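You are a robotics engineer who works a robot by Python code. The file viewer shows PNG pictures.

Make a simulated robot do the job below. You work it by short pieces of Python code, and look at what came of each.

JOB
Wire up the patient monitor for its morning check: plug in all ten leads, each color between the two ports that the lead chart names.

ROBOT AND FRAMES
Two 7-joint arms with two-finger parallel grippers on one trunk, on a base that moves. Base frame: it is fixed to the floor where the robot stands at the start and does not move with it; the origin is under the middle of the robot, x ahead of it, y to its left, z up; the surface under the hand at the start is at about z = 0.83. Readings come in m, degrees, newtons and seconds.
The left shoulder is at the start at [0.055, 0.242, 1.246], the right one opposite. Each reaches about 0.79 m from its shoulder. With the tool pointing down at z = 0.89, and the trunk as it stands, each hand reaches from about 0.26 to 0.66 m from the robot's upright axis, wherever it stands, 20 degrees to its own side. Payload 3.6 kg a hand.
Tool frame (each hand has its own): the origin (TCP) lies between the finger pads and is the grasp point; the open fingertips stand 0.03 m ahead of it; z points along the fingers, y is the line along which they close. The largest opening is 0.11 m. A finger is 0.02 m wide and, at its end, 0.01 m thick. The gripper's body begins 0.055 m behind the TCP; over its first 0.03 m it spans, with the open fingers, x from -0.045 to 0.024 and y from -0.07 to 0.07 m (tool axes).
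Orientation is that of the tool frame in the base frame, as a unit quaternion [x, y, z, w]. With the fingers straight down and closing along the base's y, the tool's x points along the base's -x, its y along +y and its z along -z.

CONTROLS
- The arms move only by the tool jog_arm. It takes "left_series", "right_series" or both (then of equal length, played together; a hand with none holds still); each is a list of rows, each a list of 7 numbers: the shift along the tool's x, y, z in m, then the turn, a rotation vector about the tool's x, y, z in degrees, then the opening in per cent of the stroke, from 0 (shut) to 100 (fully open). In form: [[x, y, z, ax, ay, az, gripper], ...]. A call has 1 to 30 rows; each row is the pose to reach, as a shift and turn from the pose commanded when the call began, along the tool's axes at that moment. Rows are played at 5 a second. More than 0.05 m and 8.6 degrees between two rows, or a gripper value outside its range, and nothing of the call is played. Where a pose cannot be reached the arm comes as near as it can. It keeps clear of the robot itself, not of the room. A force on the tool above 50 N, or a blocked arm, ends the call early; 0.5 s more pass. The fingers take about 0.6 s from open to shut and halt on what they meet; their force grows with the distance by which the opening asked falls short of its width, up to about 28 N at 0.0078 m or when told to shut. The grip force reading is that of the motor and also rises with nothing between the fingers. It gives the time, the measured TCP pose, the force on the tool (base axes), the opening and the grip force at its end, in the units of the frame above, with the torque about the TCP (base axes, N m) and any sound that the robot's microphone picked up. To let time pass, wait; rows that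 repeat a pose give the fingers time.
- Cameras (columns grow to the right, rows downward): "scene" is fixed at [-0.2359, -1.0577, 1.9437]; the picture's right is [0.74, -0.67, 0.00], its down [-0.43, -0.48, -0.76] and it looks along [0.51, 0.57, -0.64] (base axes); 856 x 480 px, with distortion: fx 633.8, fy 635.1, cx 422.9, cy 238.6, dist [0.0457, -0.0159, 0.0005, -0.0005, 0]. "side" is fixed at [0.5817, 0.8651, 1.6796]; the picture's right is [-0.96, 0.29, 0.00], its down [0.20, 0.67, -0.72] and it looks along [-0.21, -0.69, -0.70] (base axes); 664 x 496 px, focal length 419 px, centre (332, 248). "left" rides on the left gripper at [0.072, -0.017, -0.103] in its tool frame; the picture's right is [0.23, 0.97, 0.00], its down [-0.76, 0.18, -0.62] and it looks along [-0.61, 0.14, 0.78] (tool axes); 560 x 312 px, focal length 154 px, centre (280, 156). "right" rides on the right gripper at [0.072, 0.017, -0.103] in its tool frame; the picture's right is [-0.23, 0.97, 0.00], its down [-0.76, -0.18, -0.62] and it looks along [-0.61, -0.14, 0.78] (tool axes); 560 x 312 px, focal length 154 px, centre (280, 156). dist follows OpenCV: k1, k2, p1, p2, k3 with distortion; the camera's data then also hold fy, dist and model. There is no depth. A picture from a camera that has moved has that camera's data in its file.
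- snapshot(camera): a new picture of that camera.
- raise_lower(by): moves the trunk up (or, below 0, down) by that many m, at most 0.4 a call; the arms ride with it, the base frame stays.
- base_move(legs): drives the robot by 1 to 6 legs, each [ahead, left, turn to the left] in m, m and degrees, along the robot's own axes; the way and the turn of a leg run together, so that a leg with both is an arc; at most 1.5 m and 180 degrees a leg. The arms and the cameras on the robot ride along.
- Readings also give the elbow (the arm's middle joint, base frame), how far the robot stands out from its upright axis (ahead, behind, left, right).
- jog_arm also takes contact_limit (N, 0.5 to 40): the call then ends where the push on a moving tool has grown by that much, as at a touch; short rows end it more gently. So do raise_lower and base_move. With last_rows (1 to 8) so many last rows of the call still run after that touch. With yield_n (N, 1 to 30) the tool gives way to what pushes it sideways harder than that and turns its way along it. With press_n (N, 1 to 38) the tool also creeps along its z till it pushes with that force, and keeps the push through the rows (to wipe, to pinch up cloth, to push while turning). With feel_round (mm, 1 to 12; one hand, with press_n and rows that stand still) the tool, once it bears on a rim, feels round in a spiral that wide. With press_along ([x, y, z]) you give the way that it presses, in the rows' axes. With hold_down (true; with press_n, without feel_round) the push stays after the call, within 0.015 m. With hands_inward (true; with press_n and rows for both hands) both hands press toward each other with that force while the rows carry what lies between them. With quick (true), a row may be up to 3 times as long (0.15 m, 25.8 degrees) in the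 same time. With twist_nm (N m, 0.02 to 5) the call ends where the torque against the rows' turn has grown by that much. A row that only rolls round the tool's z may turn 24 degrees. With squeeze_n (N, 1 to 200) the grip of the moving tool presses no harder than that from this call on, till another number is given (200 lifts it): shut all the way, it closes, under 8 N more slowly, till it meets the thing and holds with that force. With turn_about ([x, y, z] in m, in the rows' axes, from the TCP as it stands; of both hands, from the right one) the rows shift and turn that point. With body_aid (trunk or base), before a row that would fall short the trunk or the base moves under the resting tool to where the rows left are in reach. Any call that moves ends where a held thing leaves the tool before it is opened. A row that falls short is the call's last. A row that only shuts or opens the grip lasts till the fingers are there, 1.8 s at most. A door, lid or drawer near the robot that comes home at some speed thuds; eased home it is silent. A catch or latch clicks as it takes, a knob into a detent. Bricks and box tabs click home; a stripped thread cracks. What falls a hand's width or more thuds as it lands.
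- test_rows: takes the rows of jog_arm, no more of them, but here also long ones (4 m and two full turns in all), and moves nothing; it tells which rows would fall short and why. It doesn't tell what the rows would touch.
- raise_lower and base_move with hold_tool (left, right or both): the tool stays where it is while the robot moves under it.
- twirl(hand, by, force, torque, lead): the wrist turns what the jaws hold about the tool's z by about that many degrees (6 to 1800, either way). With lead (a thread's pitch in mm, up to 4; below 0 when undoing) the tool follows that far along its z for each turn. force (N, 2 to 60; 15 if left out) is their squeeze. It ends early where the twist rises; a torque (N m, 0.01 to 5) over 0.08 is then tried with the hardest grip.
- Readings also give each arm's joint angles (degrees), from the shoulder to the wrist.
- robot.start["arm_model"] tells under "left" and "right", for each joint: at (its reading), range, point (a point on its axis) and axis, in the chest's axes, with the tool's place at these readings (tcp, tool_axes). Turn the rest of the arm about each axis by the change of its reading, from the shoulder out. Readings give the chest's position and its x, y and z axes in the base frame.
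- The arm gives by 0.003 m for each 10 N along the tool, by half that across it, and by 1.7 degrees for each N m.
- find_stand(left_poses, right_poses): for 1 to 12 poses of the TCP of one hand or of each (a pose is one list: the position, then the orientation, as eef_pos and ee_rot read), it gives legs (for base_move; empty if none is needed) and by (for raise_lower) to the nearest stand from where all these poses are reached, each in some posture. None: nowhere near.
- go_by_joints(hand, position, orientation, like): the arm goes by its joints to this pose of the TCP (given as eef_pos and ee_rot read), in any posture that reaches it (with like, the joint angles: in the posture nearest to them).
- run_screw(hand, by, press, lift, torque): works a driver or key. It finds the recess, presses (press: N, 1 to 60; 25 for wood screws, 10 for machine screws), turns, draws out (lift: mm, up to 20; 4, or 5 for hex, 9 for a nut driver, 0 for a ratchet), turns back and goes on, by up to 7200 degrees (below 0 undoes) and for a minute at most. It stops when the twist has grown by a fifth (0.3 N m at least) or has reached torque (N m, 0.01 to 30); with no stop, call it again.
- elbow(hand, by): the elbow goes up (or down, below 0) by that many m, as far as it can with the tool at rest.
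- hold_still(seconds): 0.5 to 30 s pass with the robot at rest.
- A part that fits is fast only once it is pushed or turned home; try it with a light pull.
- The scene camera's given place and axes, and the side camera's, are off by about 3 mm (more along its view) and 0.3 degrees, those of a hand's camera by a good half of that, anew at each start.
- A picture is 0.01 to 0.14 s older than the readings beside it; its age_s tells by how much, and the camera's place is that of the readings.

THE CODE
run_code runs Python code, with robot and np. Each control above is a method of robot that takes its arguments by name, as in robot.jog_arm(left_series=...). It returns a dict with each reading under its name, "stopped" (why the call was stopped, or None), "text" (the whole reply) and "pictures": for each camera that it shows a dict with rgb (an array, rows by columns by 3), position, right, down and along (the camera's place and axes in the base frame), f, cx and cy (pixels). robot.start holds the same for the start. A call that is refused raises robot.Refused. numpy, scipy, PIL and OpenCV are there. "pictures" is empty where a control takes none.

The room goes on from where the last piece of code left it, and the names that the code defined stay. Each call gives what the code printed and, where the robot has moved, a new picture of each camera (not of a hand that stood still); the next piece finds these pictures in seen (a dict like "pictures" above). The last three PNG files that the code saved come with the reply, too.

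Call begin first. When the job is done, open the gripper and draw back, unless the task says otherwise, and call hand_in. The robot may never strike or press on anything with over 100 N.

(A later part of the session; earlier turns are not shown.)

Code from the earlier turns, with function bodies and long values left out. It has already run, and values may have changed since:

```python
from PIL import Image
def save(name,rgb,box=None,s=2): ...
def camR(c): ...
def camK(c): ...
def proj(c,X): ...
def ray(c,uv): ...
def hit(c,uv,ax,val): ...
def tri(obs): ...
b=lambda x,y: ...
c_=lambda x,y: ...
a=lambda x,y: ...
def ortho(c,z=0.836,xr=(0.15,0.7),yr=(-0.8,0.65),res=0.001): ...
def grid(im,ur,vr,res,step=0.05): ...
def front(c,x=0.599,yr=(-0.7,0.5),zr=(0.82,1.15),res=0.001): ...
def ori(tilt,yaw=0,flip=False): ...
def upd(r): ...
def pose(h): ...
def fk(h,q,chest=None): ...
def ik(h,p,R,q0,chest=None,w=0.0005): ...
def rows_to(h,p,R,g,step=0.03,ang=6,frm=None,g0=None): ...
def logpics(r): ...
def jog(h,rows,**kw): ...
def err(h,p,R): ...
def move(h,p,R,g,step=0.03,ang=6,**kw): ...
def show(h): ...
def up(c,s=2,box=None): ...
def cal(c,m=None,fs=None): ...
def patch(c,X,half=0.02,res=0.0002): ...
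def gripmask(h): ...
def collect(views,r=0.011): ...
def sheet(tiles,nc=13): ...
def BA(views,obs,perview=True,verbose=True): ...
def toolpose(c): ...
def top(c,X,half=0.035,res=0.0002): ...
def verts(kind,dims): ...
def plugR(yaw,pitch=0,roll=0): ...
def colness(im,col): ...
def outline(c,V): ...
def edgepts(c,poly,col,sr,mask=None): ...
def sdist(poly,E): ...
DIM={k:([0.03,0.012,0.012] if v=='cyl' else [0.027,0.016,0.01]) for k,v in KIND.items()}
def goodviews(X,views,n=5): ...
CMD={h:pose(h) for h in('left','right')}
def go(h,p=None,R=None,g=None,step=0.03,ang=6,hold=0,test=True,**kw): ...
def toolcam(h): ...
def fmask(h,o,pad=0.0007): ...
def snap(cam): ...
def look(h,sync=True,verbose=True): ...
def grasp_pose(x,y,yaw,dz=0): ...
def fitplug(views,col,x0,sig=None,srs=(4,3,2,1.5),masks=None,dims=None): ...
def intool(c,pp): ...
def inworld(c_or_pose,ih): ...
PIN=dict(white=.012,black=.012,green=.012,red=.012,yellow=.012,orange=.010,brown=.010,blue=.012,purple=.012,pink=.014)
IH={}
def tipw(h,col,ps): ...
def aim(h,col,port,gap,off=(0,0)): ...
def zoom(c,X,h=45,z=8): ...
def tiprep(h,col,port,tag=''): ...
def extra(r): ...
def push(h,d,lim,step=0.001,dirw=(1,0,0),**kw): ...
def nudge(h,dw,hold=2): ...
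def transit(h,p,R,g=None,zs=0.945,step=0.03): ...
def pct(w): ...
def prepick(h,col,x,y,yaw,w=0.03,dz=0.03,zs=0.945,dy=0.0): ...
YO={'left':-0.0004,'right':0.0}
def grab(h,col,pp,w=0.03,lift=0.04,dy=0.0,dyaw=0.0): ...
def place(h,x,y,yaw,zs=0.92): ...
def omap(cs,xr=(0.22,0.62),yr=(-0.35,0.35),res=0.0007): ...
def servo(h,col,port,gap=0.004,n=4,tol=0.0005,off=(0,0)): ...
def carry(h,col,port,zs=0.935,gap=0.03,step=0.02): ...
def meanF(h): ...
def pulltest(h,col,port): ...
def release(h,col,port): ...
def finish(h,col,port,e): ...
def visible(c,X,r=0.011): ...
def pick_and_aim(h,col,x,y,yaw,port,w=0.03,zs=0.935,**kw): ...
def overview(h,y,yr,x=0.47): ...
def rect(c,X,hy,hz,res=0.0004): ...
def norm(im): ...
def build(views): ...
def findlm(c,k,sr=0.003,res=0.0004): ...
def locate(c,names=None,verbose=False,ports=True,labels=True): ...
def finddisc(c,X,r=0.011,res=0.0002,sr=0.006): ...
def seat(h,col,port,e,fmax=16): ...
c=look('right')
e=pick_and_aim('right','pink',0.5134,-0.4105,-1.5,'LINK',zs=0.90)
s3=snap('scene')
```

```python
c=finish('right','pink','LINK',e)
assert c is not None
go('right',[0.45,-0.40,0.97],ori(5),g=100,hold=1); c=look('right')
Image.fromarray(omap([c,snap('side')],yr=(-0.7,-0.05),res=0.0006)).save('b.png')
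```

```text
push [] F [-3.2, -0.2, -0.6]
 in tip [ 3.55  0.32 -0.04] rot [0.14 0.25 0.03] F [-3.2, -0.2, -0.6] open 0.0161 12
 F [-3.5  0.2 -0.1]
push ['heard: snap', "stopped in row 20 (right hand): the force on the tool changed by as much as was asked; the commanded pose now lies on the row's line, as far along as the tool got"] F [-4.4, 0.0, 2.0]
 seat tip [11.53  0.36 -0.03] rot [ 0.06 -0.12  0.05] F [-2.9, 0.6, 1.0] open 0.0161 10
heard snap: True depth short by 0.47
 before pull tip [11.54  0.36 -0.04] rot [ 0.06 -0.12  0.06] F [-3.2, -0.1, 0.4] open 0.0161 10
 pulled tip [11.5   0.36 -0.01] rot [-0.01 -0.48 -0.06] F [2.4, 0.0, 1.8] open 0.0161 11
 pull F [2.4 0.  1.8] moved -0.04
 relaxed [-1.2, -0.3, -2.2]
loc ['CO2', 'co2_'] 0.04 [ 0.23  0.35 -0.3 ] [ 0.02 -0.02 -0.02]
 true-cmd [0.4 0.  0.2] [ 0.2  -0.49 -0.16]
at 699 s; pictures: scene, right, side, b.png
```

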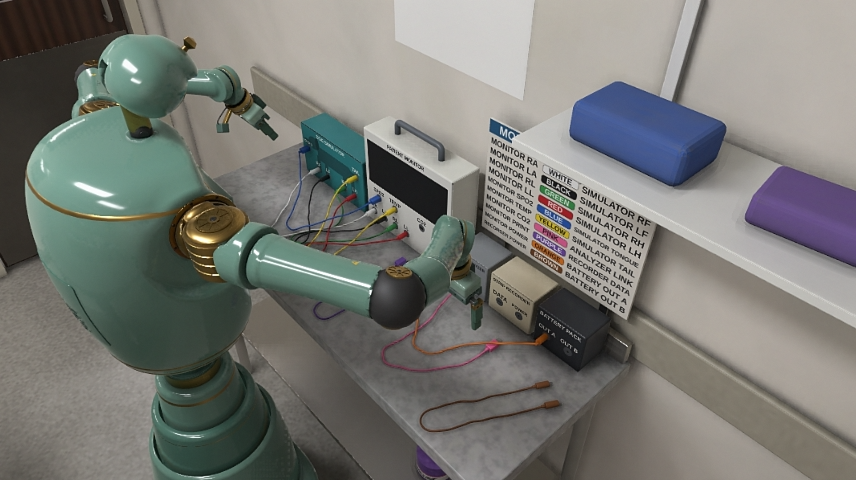

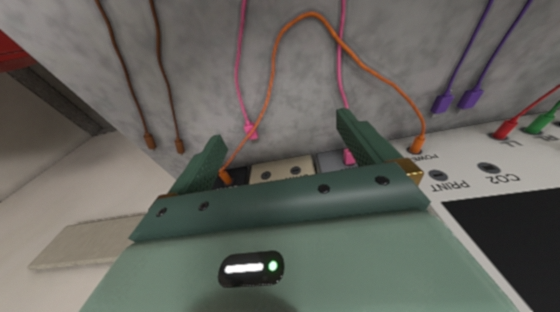

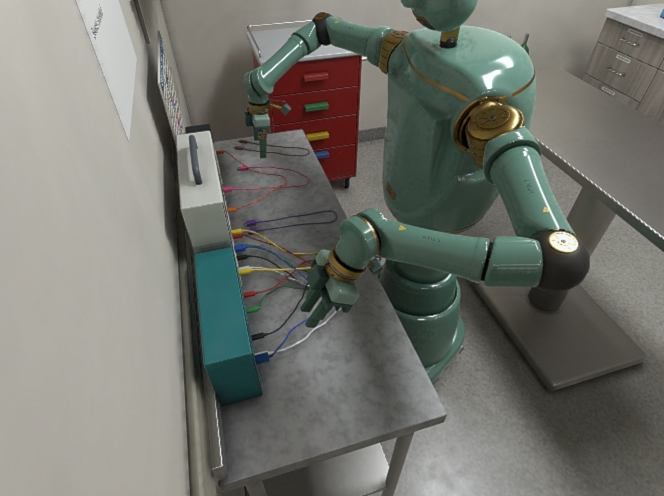

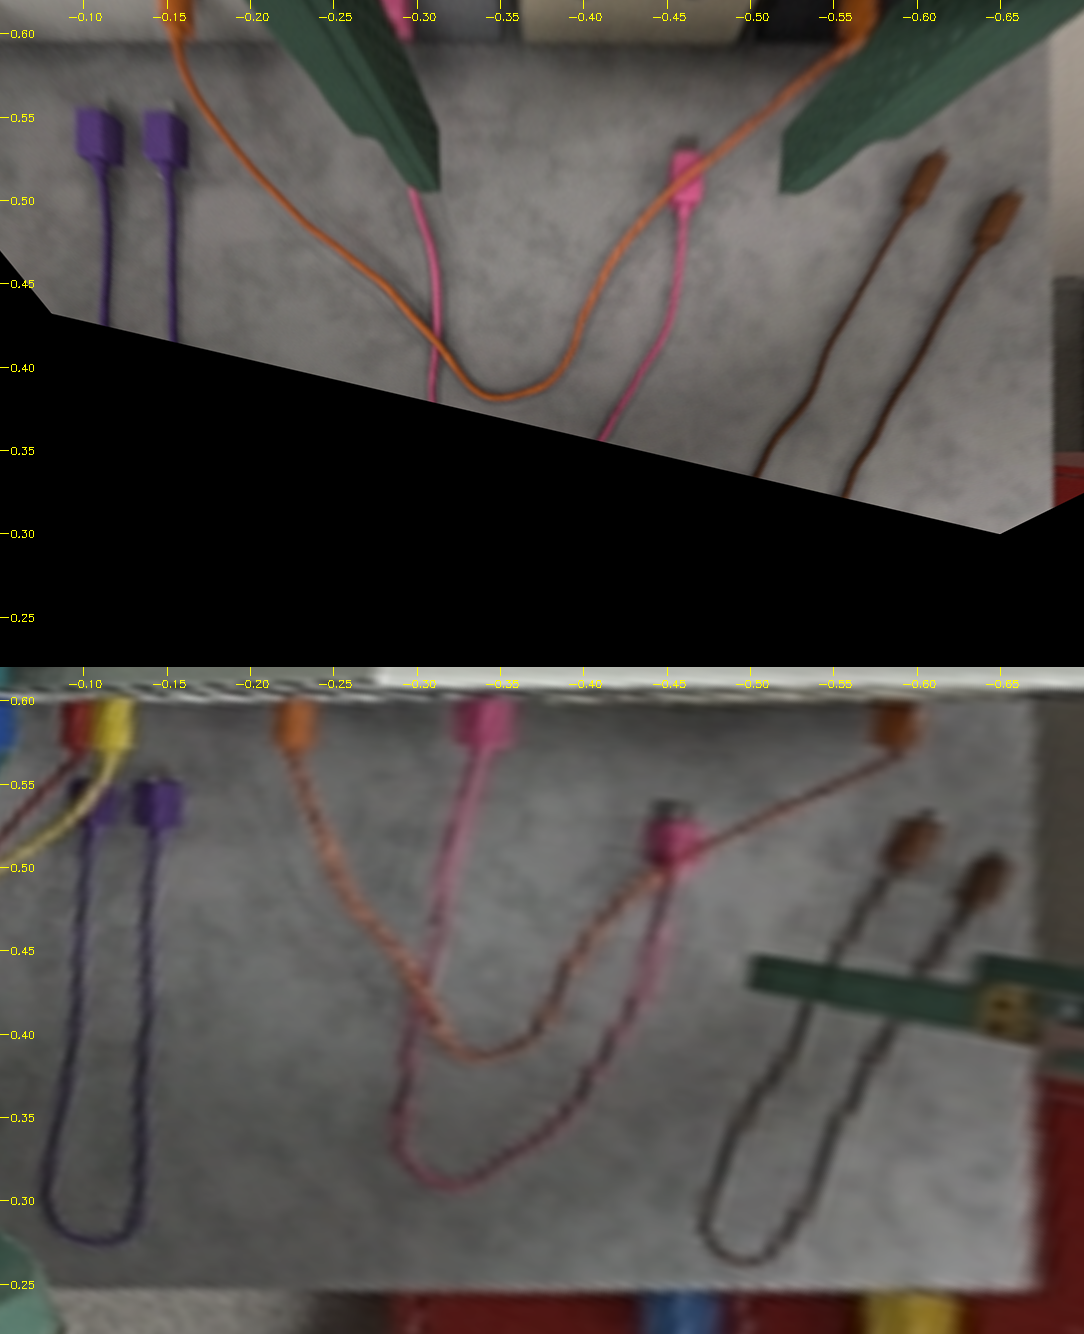

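```python
go('right',[0.468,-0.459,0.93],ori(0,-5),g=pct(0.018)); go('right',[0.468,-0.459,0.885],hold=1); c=look('right')
Image.fromarray(grid(ortho(c,0.834,(0.40,0.54),(-0.53,-0.39),0.0003),(-0.53,-0.39),(0.40,0.54),0.0003,0.02)).save('a.png')
r=go('right',[0.468,-0.459,0.8605],step=0.002,contact_limit=3); show('right')
go('right',CMD['right'][0]+[0,0,0.0006],hold=1)
r=go('right',g=0,hold=2); print(r['right_opening'],r['right_force'])
assert r['right_opening']>0.0015
p=CMD['right'][0]
r=go('right',p+[-0.05,-0.008,0.001],step=0.005,hold=1); print(r['right_opening'],r['right_force'])
go('right',g=pct(0.018),hold=2); go('right',CMD['right'][0]+[0,0,0.06],step=0.015)
go('right',[0.43,-0.42,0.95],ori(15),g=100,hold=1); c=look('right')
Image.fromarray(omap([c],yr=(-0.7,-0.05),res=0.0006)).save('b.png')
```

```text
true-cmd [-0.3  1.3  0. ] [-0.1   0.37  0.04]
right p [ 0.4671 -0.4594  0.8597] rot err [ 1.32 30.1  -4.93] F [0.7, 0.3, 0.0] open 0.0184 gf 0.1 q [83.1, 59.0, -113.3, 74.3, 111.0, -65.9, 38.6] elb [0.228, -0.4945, 1.2101]
0.0029 [0.0, -0.3, -0.4]
0.0029 [-0.7, -1.0, 0.5]
loc ['CO2', 'll_', 'co2_'] 0.64 [-0.17  0.02 -0.04] [0.01 0.02 0.03]
 true-cmd [-1.1 -0.4 -0. ] [-0.1   0.02  0.06]
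at 712 s; pictures: scene, right, side, a.png, b.png
```

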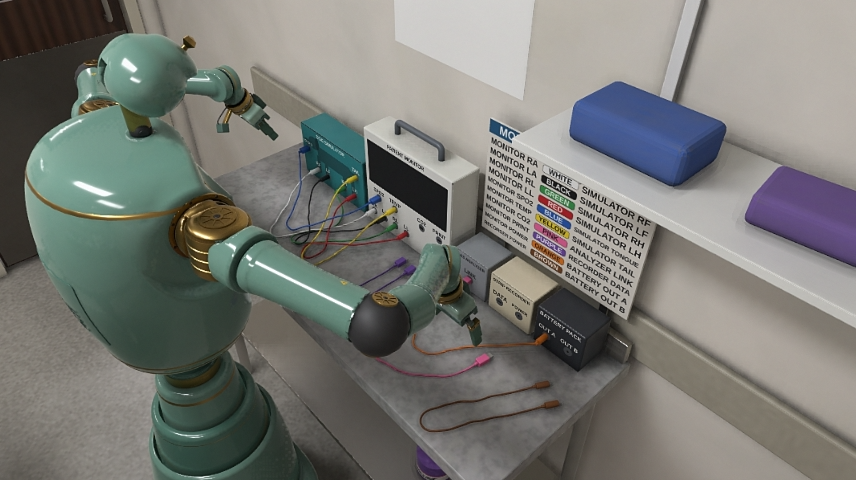

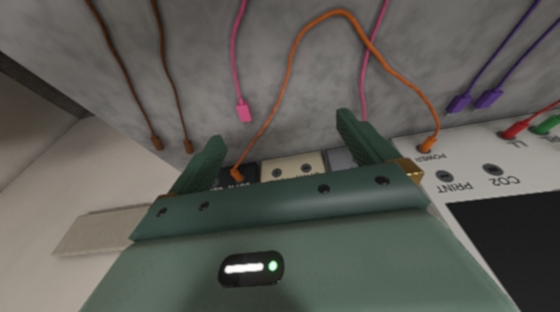

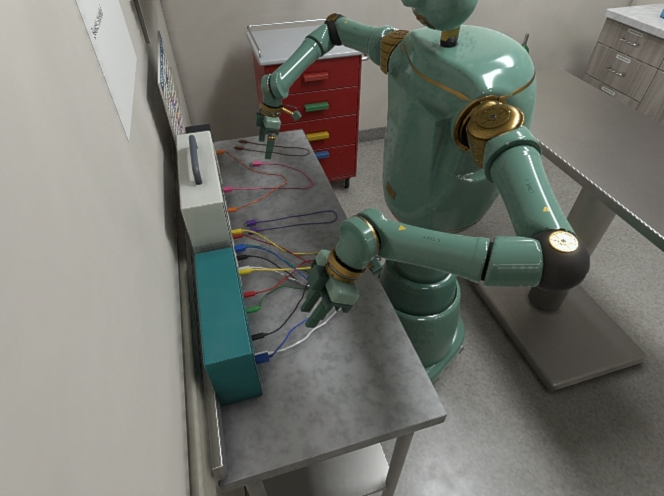

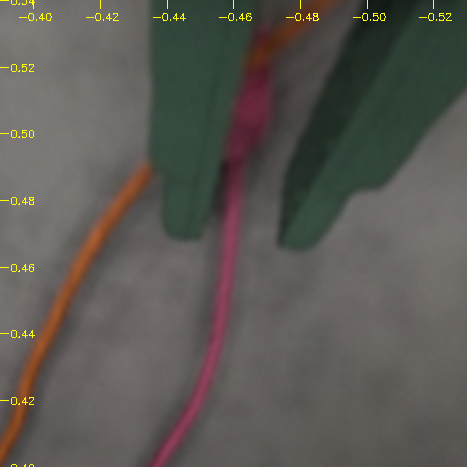

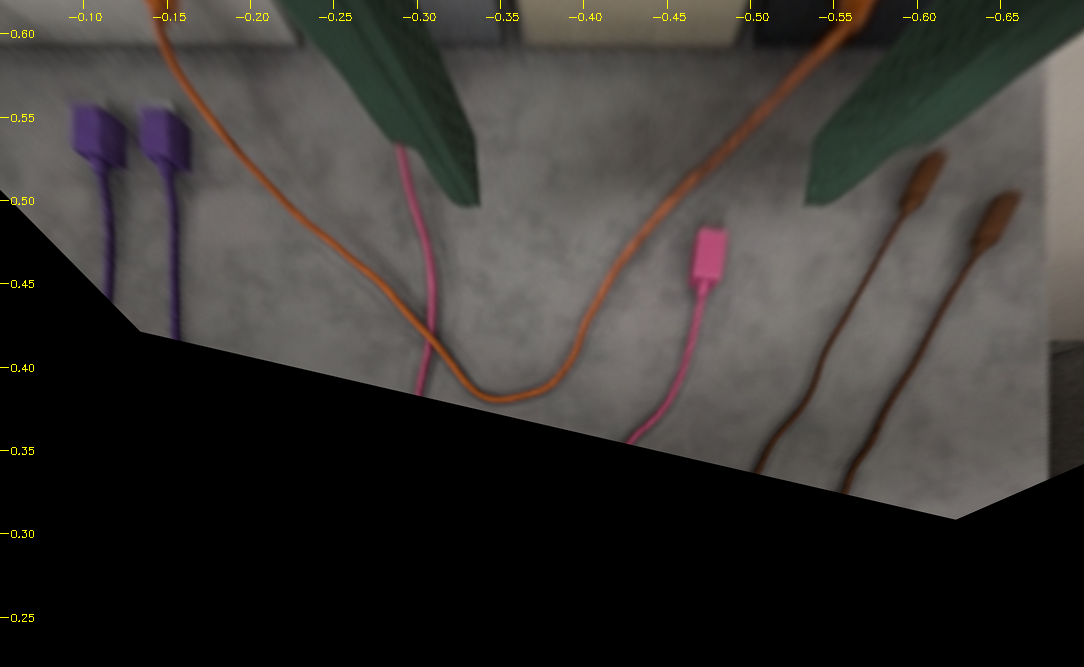

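```python
go('right',g=pct(0.028))
e=pick_and_aim('right','purple',0.535,-0.150,0,'DATA',w=0.028,zs=0.955)
s3=snap('side'); Image.fromarray(omap([s3],yr=(-0.7,0.0),res=0.0006)).save('b.png')
```

```text
prepick purple [ 0.5359 -0.1496  0.8364 -0.3734 -0.081   0.0705] res [ 0.18 77.  ] ports 12 0.12
 at grasp dev [ 0.9  1.5 -0.5] F [-0.2, -0.1, -0.7]
 shut: open 0.016 model [ 0.0131 -0.0002 -0.0259  0.     -0.0892  0.0111] fit-model [ 0.5947 -0.0164  0.0227] [ 0.1 -0.1 -0.1]
 lifted: open 0.016 fit-model [0.2026 0.1074 0.0576] [ 0.  -2.7 -0.2] F [-0.2, -0.1, 0.0]
 carried F [0.4, 0.4, 0.5] open 0.016
 in hand fit-model [-0.0099  0.1014  0.1189] [-0.1 -0.1  0.1]
 servo tip [-3.79  0.56 -0.45] rot [ 0.02 -0.01 -0.12] 6 0.39 rd [-0.4 -1.  -0.9]
 servo tip [-4.2  -0.41  0.25] rot [ 0.03 -0.03 -0.19] 6 0.4 rd [-0.1  1.   0.2]
at 728 s; pictures: scene, right, side, a.png, b.png
```

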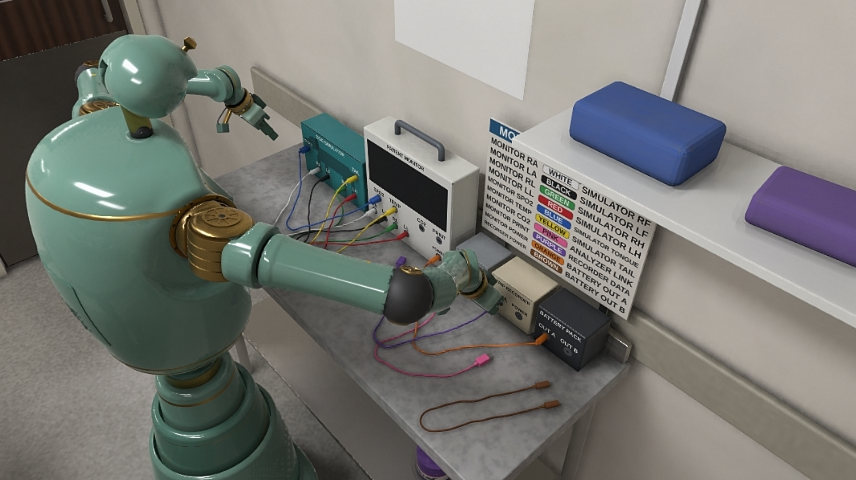

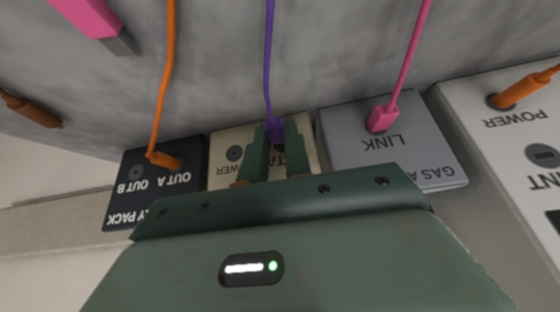

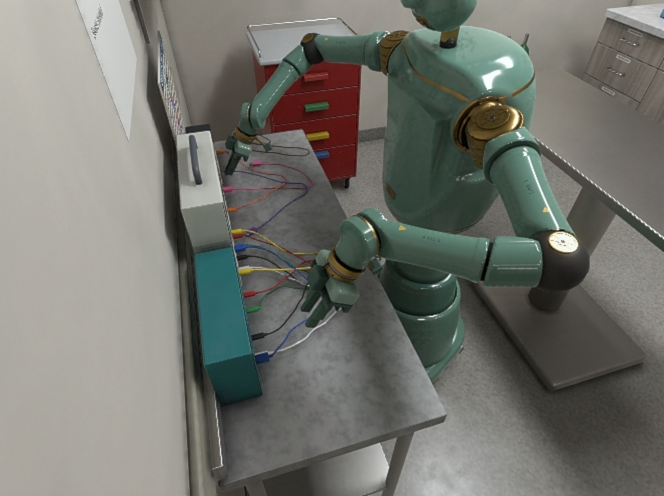

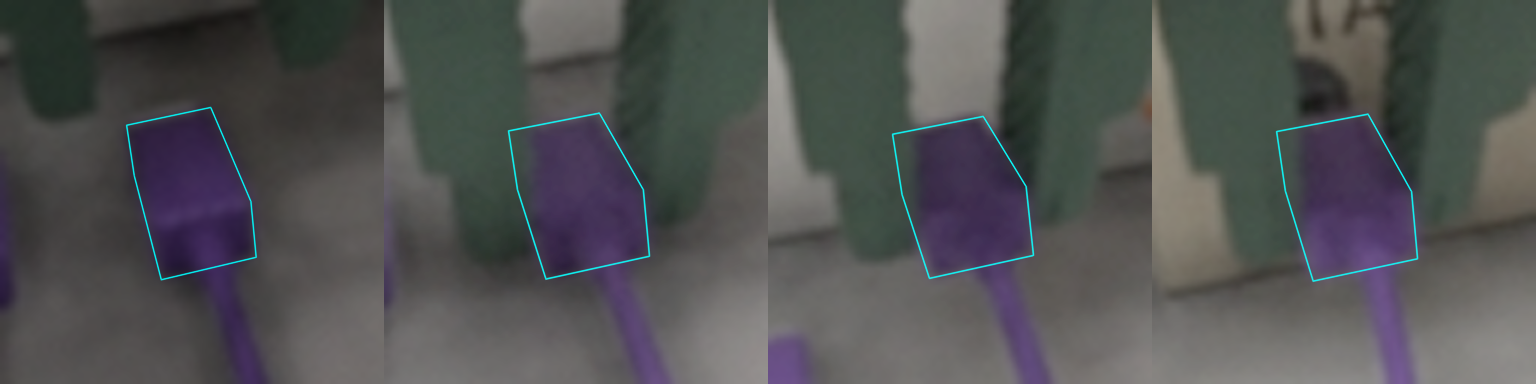

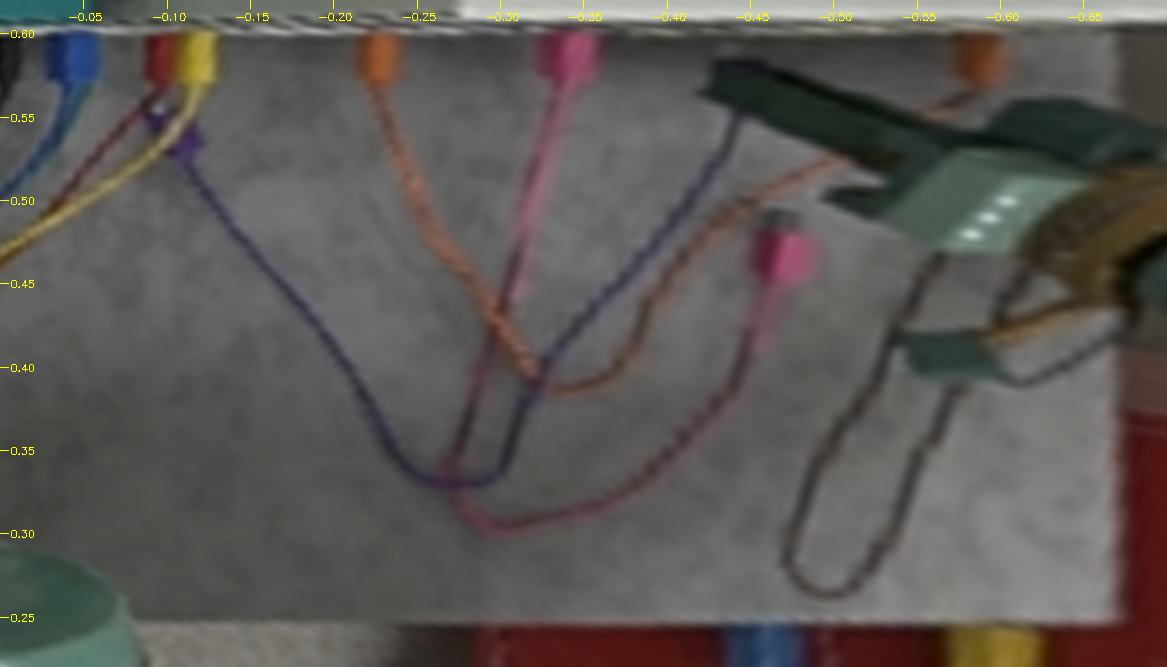

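```python
c=finish('right','purple','DATA',e)
assert c is not None
go('right',[0.49,-0.14,0.95],ori(25,10),hold=1); c=look('right',verbose=False)
Image.fromarray(omap([c],xr=(0.4,0.62),yr=(-0.3,0.05),res=0.0003)).save('b.png')
pp,e,tl=fitplug([c],'purple',[0.542,-0.106,.8364,30,0,0],srs=(6,4,3,2,1.5));print(pp,e)
Image.fromarray(np.hstack(tl)).save('a.png')
```

```text
push [] F [-3.9, 1.0, -0.8]
 in tip [ 3.49 -0.39  0.09] rot [0.04 0.22 0.02] F [-3.9, 1.0, -0.8] open 0.016 6
 F [-3.  -0.1 -1.6]
push ['heard: snap'] F [-15.9, 1.9, 4.1]
 seat tip [11.61  0.16 -0.14] rot [-0.03  0.75 -0.1 ] F [-15.5, 2.2, 3.5] open 0.0159 6
heard snap: True depth short by 0.39
 before pull tip [11.63  0.15 -0.14] rot [-0.04  0.75 -0.1 ] F [-15.6, 0.8, 3.6] open 0.0159 6
 pulled tip [11.44  0.09 -0.02] rot [0.17 0.2  0.1 ] F [2.0, 2.8, -1.4] open 0.0159 6
 pull F [ 2.   2.8 -1.4] moved -0.19
 relaxed [-0.4, 1.3, 1.2]
[ 0.5397 -0.1097  0.8364 21.0097 -0.024  -0.1718  0.0269  0.0158  0.0116] (np.float64(0.16440110626970983), 58)
at 745 s; pictures: scene, right, side, b.png, a.png
```

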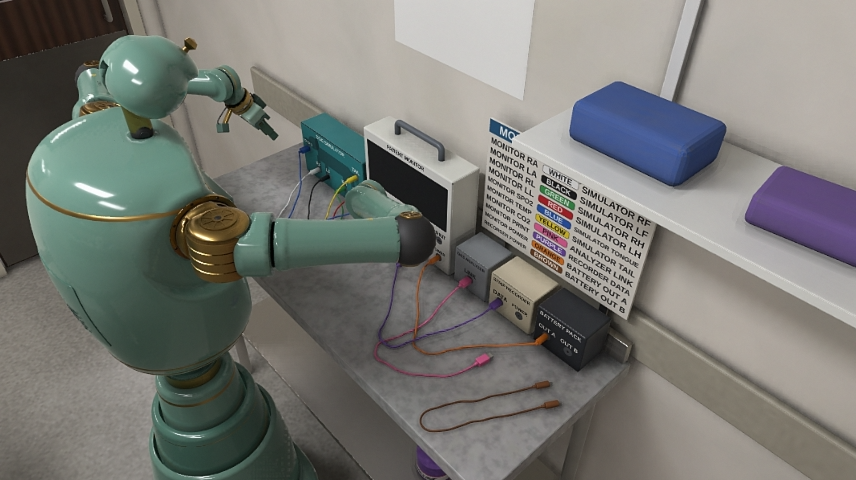

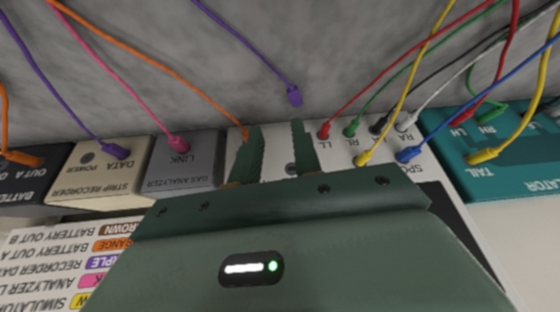

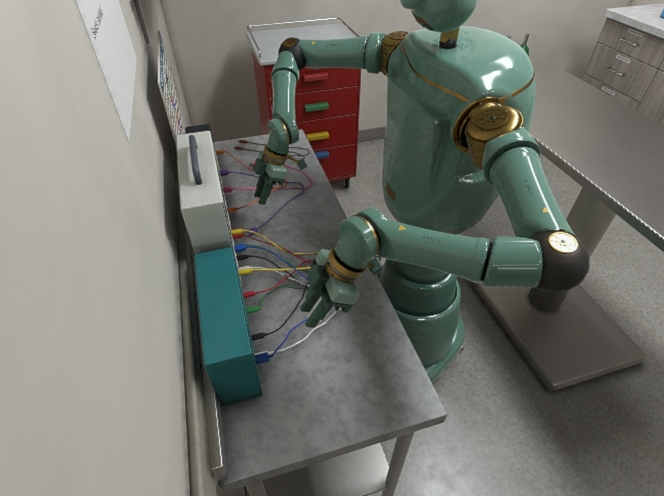

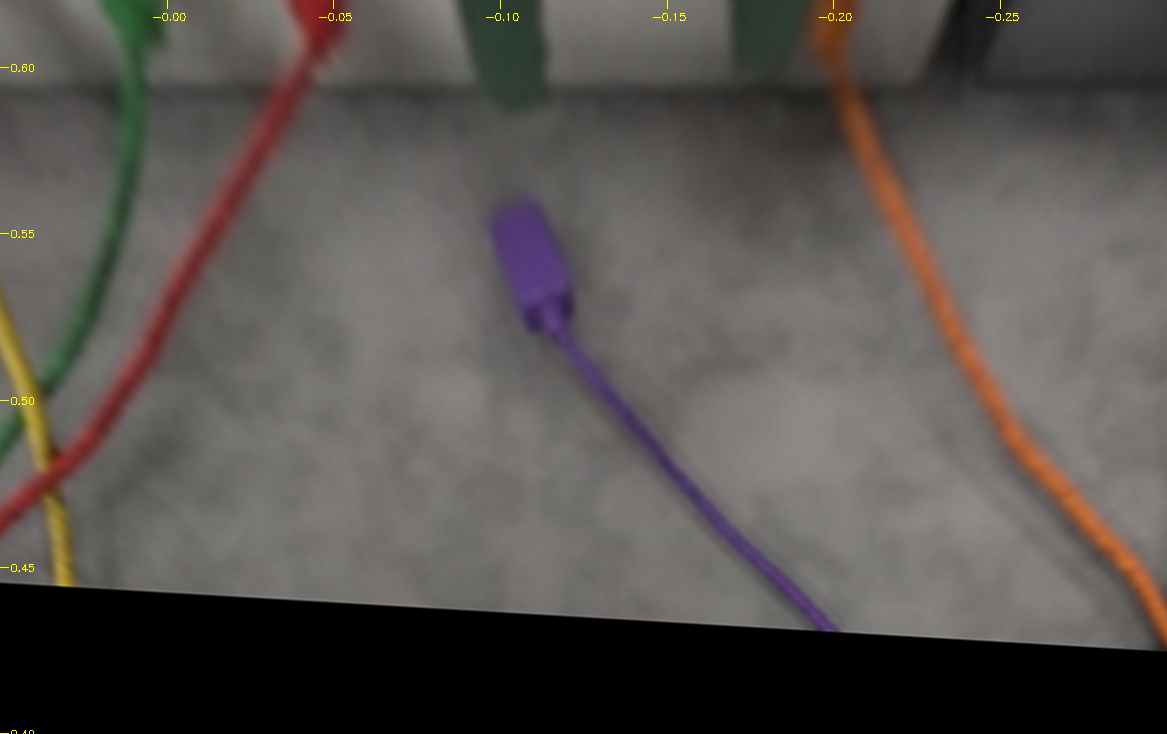

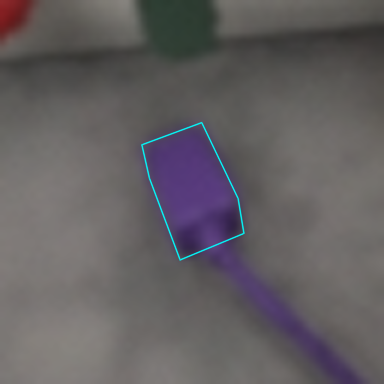

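```python
e=pick_and_aim('right','purple',pp[0],pp[1],pp[3],'PRINT',w=0.028,zs=0.95)
```

```text
prepick purple [ 0.5387 -0.1099  0.8364 20.6708 -0.0875 -0.0976] res [ 0.19 77.  ] ports 3 0.09
 at grasp dev [ 0.9 -0.   2. ] F [-0.2, 0.2, -0.2]
 shut: open 0.016 model [ 0.0147 -0.0002 -0.0257 -0.0025  0.2767  0.5137] fit-model [0.9247 0.3143 0.0554] [-0.2 -0.1  0.2]
 lifted: open 0.016 fit-model [0.4722 0.0403 0.5689] [-0.1 -4.2  0.1] F [0.5, -0.2, 0.8]
 carried F [-0.2, -0.6, 0.2] open 0.016
 in hand fit-model [ 0.6469 -0.0644  1.0354] [-0.  -1.4  0.1]
 servo tip [-3.89 -0.22  0.21] rot [ 0.09 -0.23 -0.06] 17 0.63 rd [0.2 0.1 0.8]
at 757 s; pictures: scene, right, side, a.png
```

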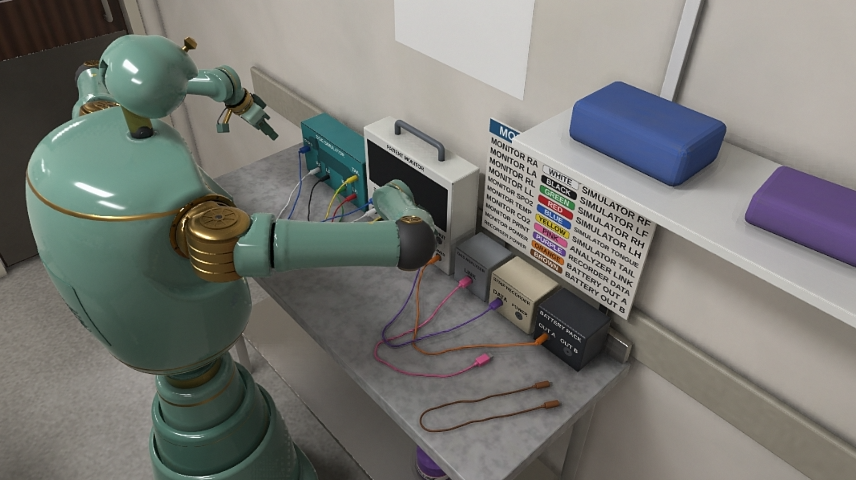

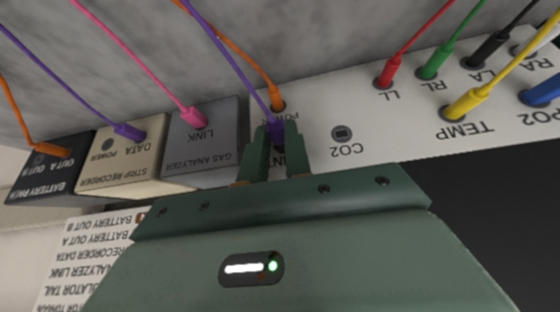

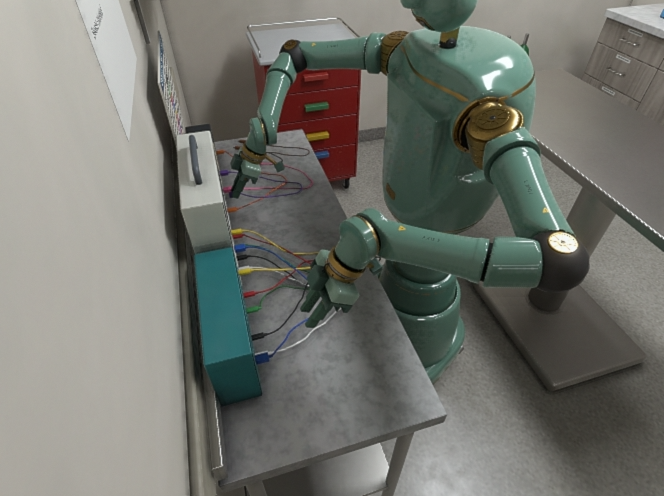

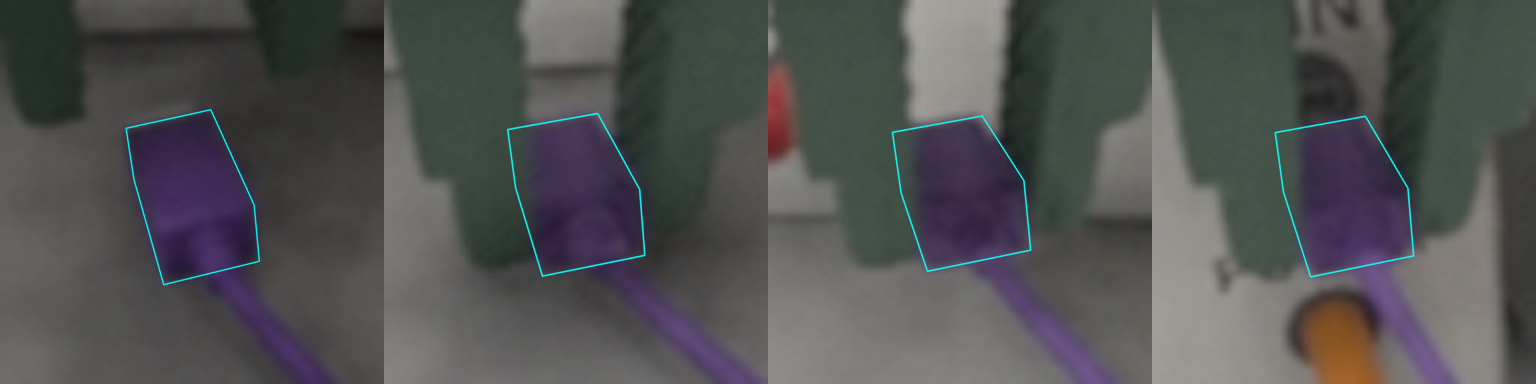

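```python
nudge('right',[0,0,-0.0004])
c=finish('right','purple','PRINT',e)
assert c is not None
go('right',[0.47,-0.40,1.0])
pp,e,tl,c=prepick('right','pink',0.466,-0.475,-6)
Image.fromarray(np.hstack(tl)).save('a.png')
```

```text
push [] F [-4.2, -1.8, 0.1]
 in tip [ 3.59 -0.44 -0.27] rot [-0.05 -0.06 -0.  ] F [-4.2, -1.8, 0.1] open 0.016 17
 F [-5.1 -1.3  2.3]
push ['heard: snap'] F [-17.0, 0.6, -0.4]
 seat tip [10.53 -0.27 -0.32] rot [-0.03  0.88 -0.08] F [-17.9, 0.5, -0.5] open 0.016 16
heard snap: True depth short by 1.47
 before pull tip [10.53 -0.27 -0.32] rot [-0.03  0.88 -0.08] F [-17.0, 0.5, 0.6] open 0.016 16
 pulled tip [10.55 -0.25 -0.21] rot [0.07 0.01 0.05] F [1.7, 3.4, -1.8] open 0.016 16
 pull F [ 1.7  3.4 -1.8] moved 0.02
 relaxed [1.6, -0.1, 1.7]
prepick pink [ 0.4646 -0.4746  0.8364 -8.4673 -0.0323  0.1969] res [ 0.07 80.  ] ports 1 0.01
at 777 s; pictures: scene, right, side, a.png
```

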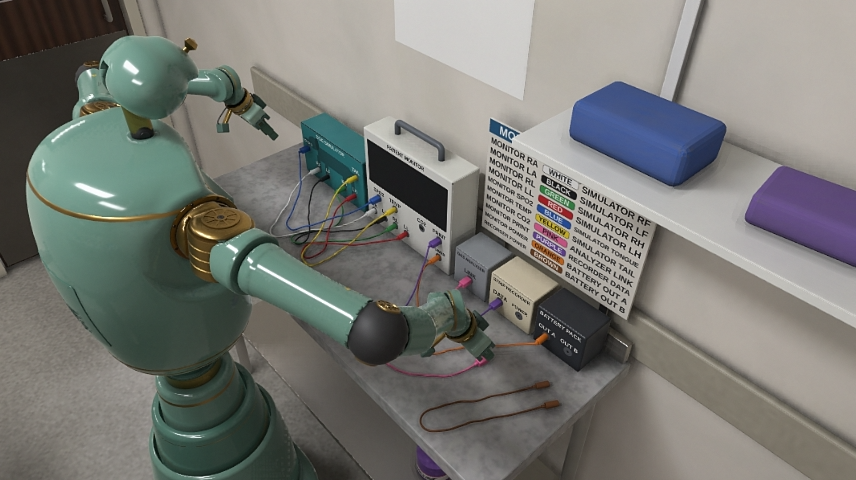

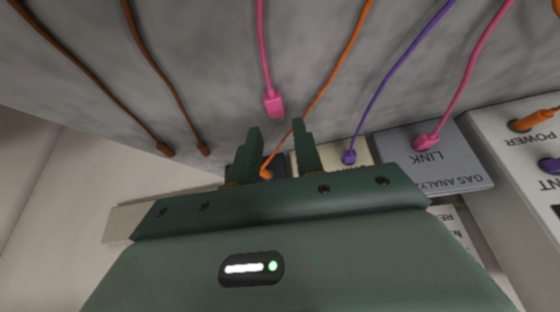

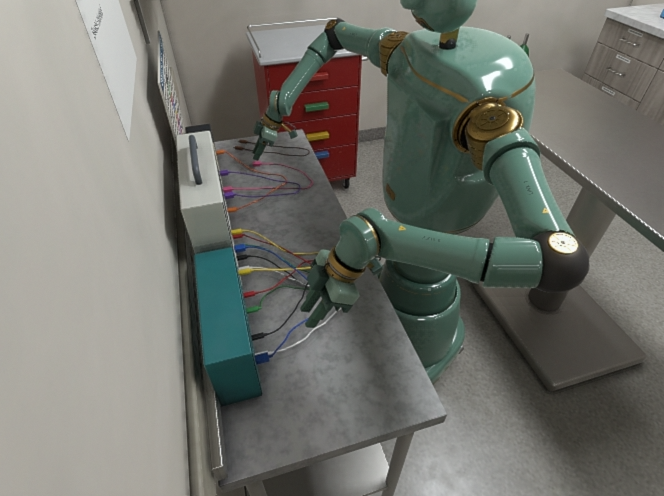

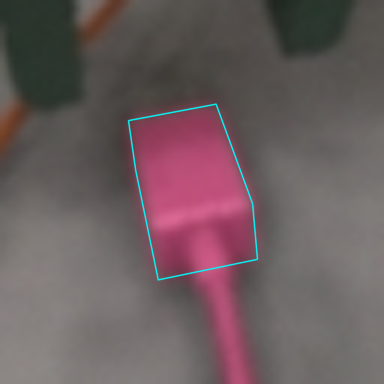

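```python
t1=grab('right','pink',pp)
go('right',[0.43,-0.42,0.95],ori(30,0),step=0.015)
go('right',[0.42,-0.28,0.99],ori(30,10),step=0.015)
r=go('right',[0.43,-0.13,0.96],ori(30,10),step=0.015,hold=1); print(meanF('right'))
s2=snap('side')
p,R=aim('right','pink','CO2',0.02); r=go('right',p,R,step=0.005,contact_limit=3); print(meanF('right'))
c=look('right',verbose=False); x0=inworld(c,IH['right']); pp2,_,tl=fitplug([c],'pink',x0,sig=[.001,.0005,.001,1,5,1,.0002,.0002,.0002],srs=(2,2,1.5));print((pp2[:3]-x0[:3])*1000,pp2[3:6]-x0[3:])
c,e=servo('right','pink','CO2')
s3=snap('side');s4=snap('scene')
Image.fromarray(np.hstack(t1+tl)).save('a.png')
Image.fromarray(np.hstack([zoom(s3,np.array([0.45,-0.27,0.86]),70,5),zoom(s4,np.array([0.45,-0.27,0.86]),70,5)])).save('b.png')
```

```text
at grasp dev [ 0.1  0.3 -0.8] F [-1.1, 0.6, 0.2]
 shut: open 0.0158 model [ 0.0136 -0.0002 -0.0253  0.0008 -0.2298  0.2105] fit-model [-0.4647  0.1827 -0.0637] [-0.1 -0.1  0.1]
 lifted: open 0.0158 fit-model [-0.1579  0.0677 -0.62  ] [-0.1 -1.5  0.2] F [-0.4, -0.3, -0.6]
off target [-5.  -0.9  0.3] [ 0.0878 -0.1293  0.3522]
[-0.2 -0.6 -0.8]
[-0.9 -0.3 -0.1]
[-0.0778  0.1114 -0.4871] [-0.0403 -1.1812 -0.0465]
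 servo tip [-4.01  0.07 -0.35] rot [ 0.05 -0.42  0.23] 13 0.63 rd [0.6 0.2 0.4]
at 797 s; pictures: scene, right, side, a.png, b.png
```

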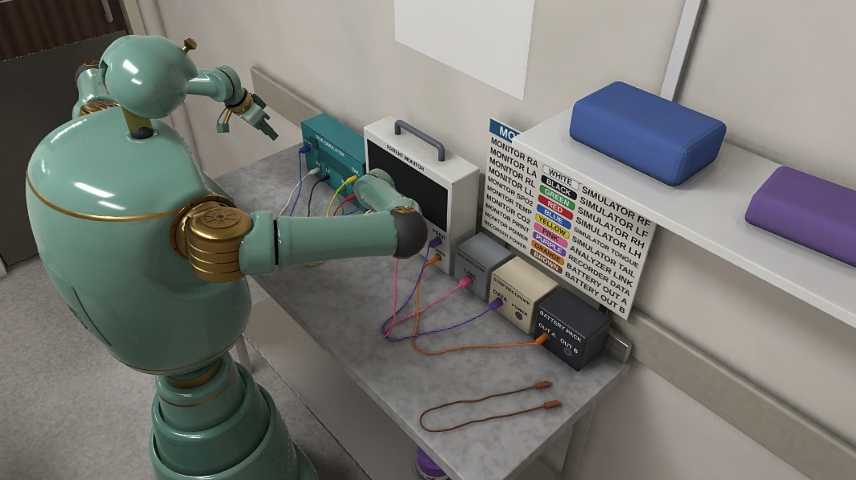

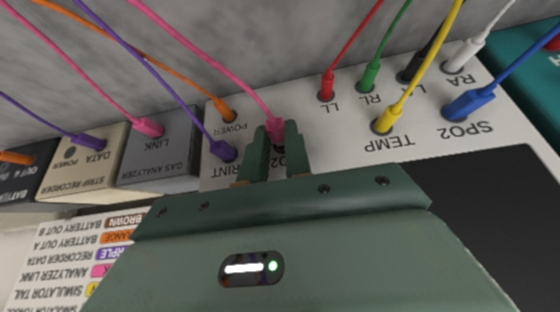

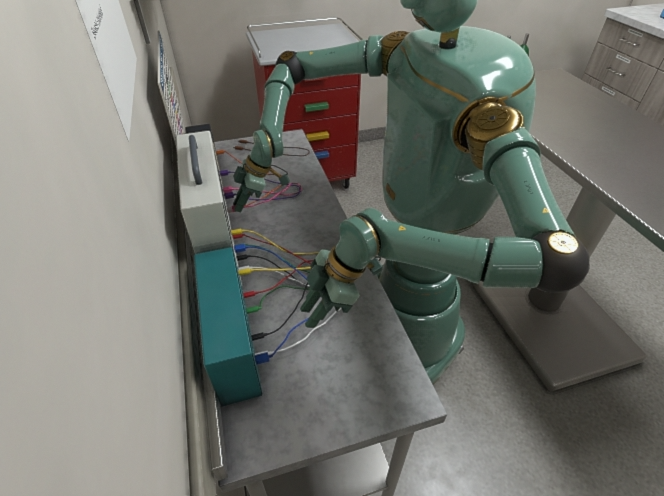

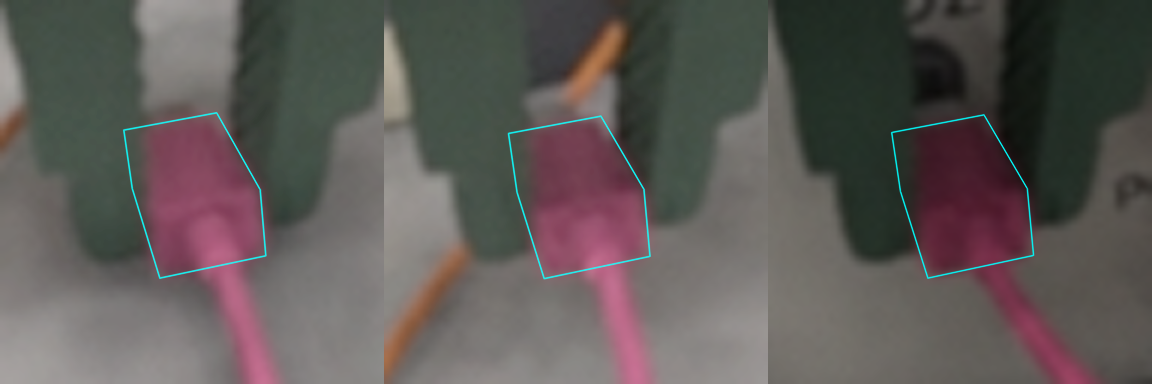

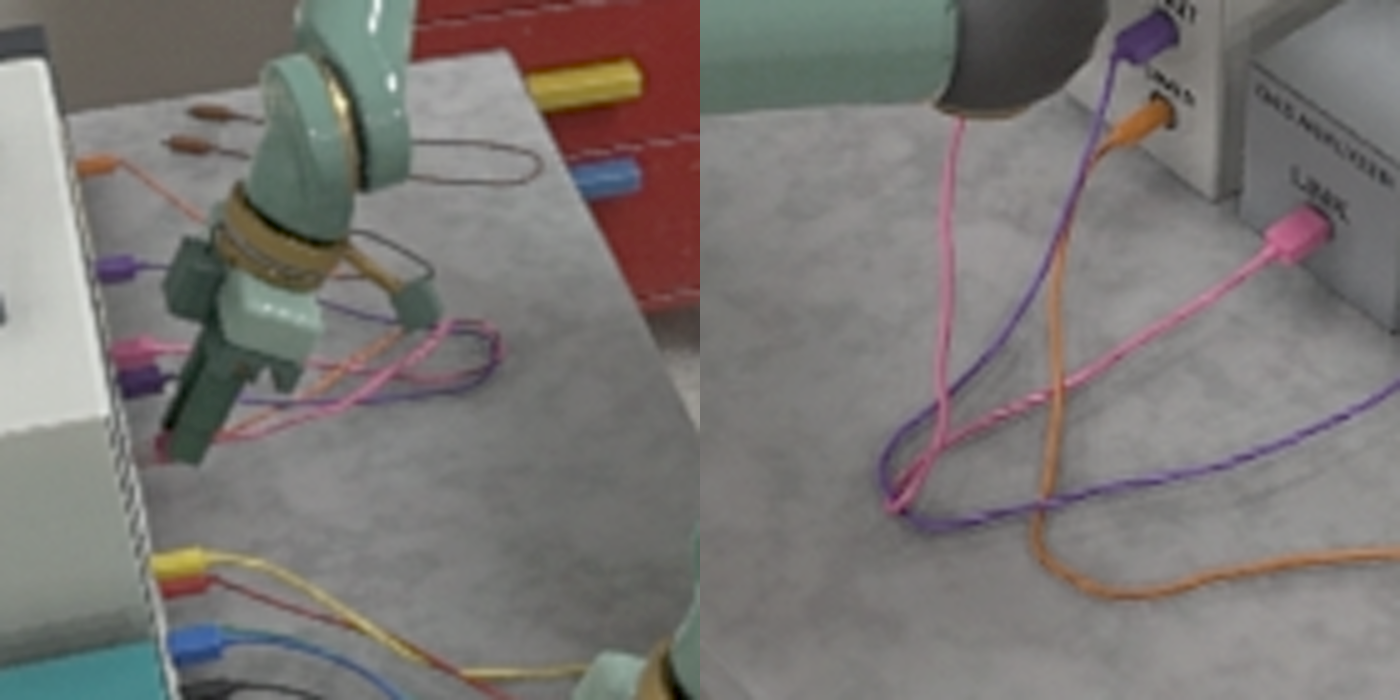

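```python
nudge('right',[0,0,0.0009]); c,e=tiprep('right','pink','CO2')
c=finish('right','pink','CO2',e)
assert c is not None
go('right',[0.50,-0.13,1.02]); go('right',[0.49,-0.58,1.0]); go('right',[0.49,-0.6,0.95],ori(25,-15),hold=1); c=look('right',verbose=False)
for g in ([0.513,-0.605,.8364,-28,0,0],[0.488,-0.649,.8364,-28,0,0]):
    pp,e,tl=fitplug([c],'brown',g,srs=(5,4,3,2,1.5));print(pp,e)
Image.fromarray(omap([c],xr=(0.38,0.62),yr=(-0.72,-0.38),res=0.0004)).save('b.png')
```

```text
tip [-3.43  0.13 -0.01] rot [ 0.05 -0.42  0.22] F [0.3, -0.8, 0.3] open 0.0158 13
push [] F [-5.3, -2.6, -0.8]
 in tip [4.18 0.22 0.69] rot [-0.02 -0.24  0.13] F [-5.3, -2.6, -0.8] open 0.0158 13
 F [-5.1 -3.   0. ]
push ['heard: snap'] F [-14.0, -2.3, -0.1]
 seat tip [10.73  0.22  0.79] rot [-0.02  0.5   0.16] F [-15.4, -2.3, 0.5] open 0.0158 12
push [] F [-22.6, -1.9, 3.5]
 seat tip [10.83  0.22  0.76] rot [0.01 0.82 0.18] F [-22.9, -1.7, 2.5] open 0.0158 12
heard snap: True depth short by 1.17
 before pull tip [10.84  0.22  0.77] rot [0.02 0.83 0.18] F [-23.0, -2.3, 2.6] open 0.0158 12
 pulled tip [10.66  0.19  0.83] rot [ 0.06 -0.55  0.18] F [2.8, 1.0, 1.4] open 0.0158 12
 pull F [2.8 1.  1.4] moved -0.18
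 relaxed [-0.5, 0.4, 0.4]
[  0.5118  -0.6046   0.8364 -26.7891  -0.0314   0.0309   0.0275   0.0122   0.0128] (np.float64(0.2827668476128366), 61)
[  0.4884  -0.649    0.8364 -28.1727  -0.033   -0.0019   0.0274   0.0122   0.0128] (np.float64(0.22462299771022318), 60)
at 820 s; pictures: scene, right, side, b.png
```

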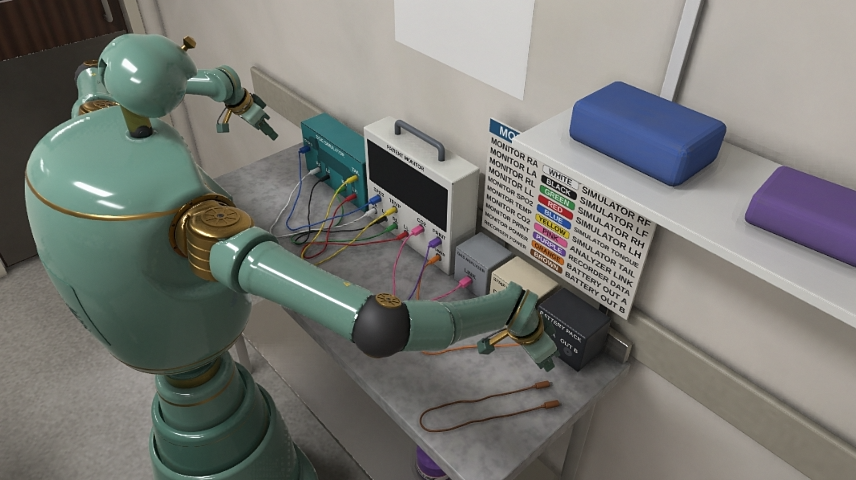

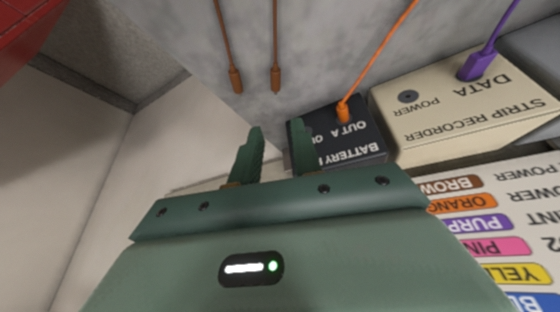

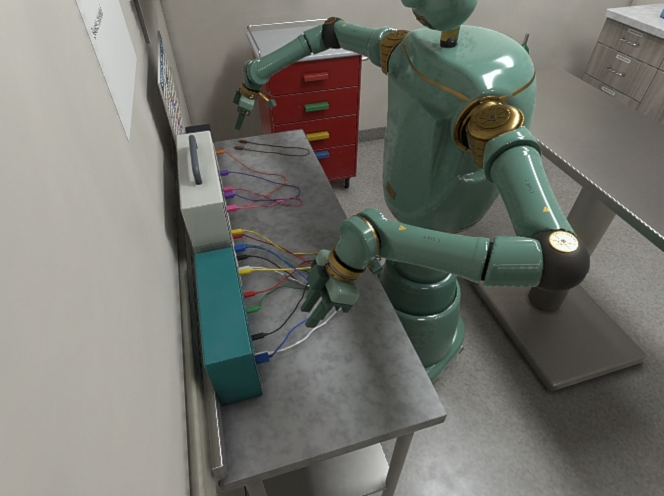

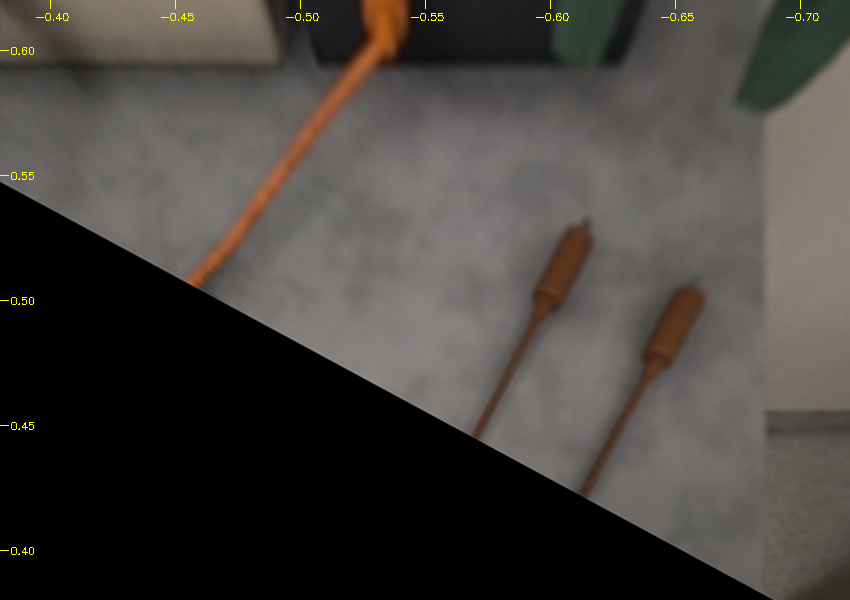

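```python
DIM['brown']=[0.0276,0.0124,0.0124]
pp,e,tl,c=prepick('right','brown',0.512,-0.605,-27,zs=0.93)
assert e[0]<0.35 and np.hypot(pp[0]-.512,pp[1]+.605)<0.006
t1=grab('right','brown',pp,lift=0.02)
c=place('right',0.472,-0.540,-8,zs=0.882)
go('right',[0.45,-0.59,0.95],ori(20,-15),hold=1); c=look('right',verbose=False)
Image.fromarray(np.hstack(tl+t1)).save('a.png')
Image.fromarray(omap([c,snap('scene')],xr=(0.2,0.62),yr=(-0.72,-0.38),res=0.0006)).save('b.png')
```

```text
prepick brown [  0.5113  -0.6041   0.8364 -28.8503  -0.0328  -0.0016] res [ 0.15 65.  ] ports 2 0.09
 at grasp dev [0.8 0.7 0.9] F [0.4, 0.1, 0.0]
 shut: open 0.0121 model [ 0.0148 -0.0002 -0.0261  0.0007 -0.2683  0.1479] fit-model [ 0.0179 -0.1746  0.0165] [ 0.4 -0.1 -0. ]
 lifted: open 0.0121 fit-model [ 0.1853 -0.0087  0.1866] [ 0.2 -3.1 -0. ] F [0.1, -0.4, 0.5]
at 832 s; pictures: scene, right, side, a.png, b.png
```

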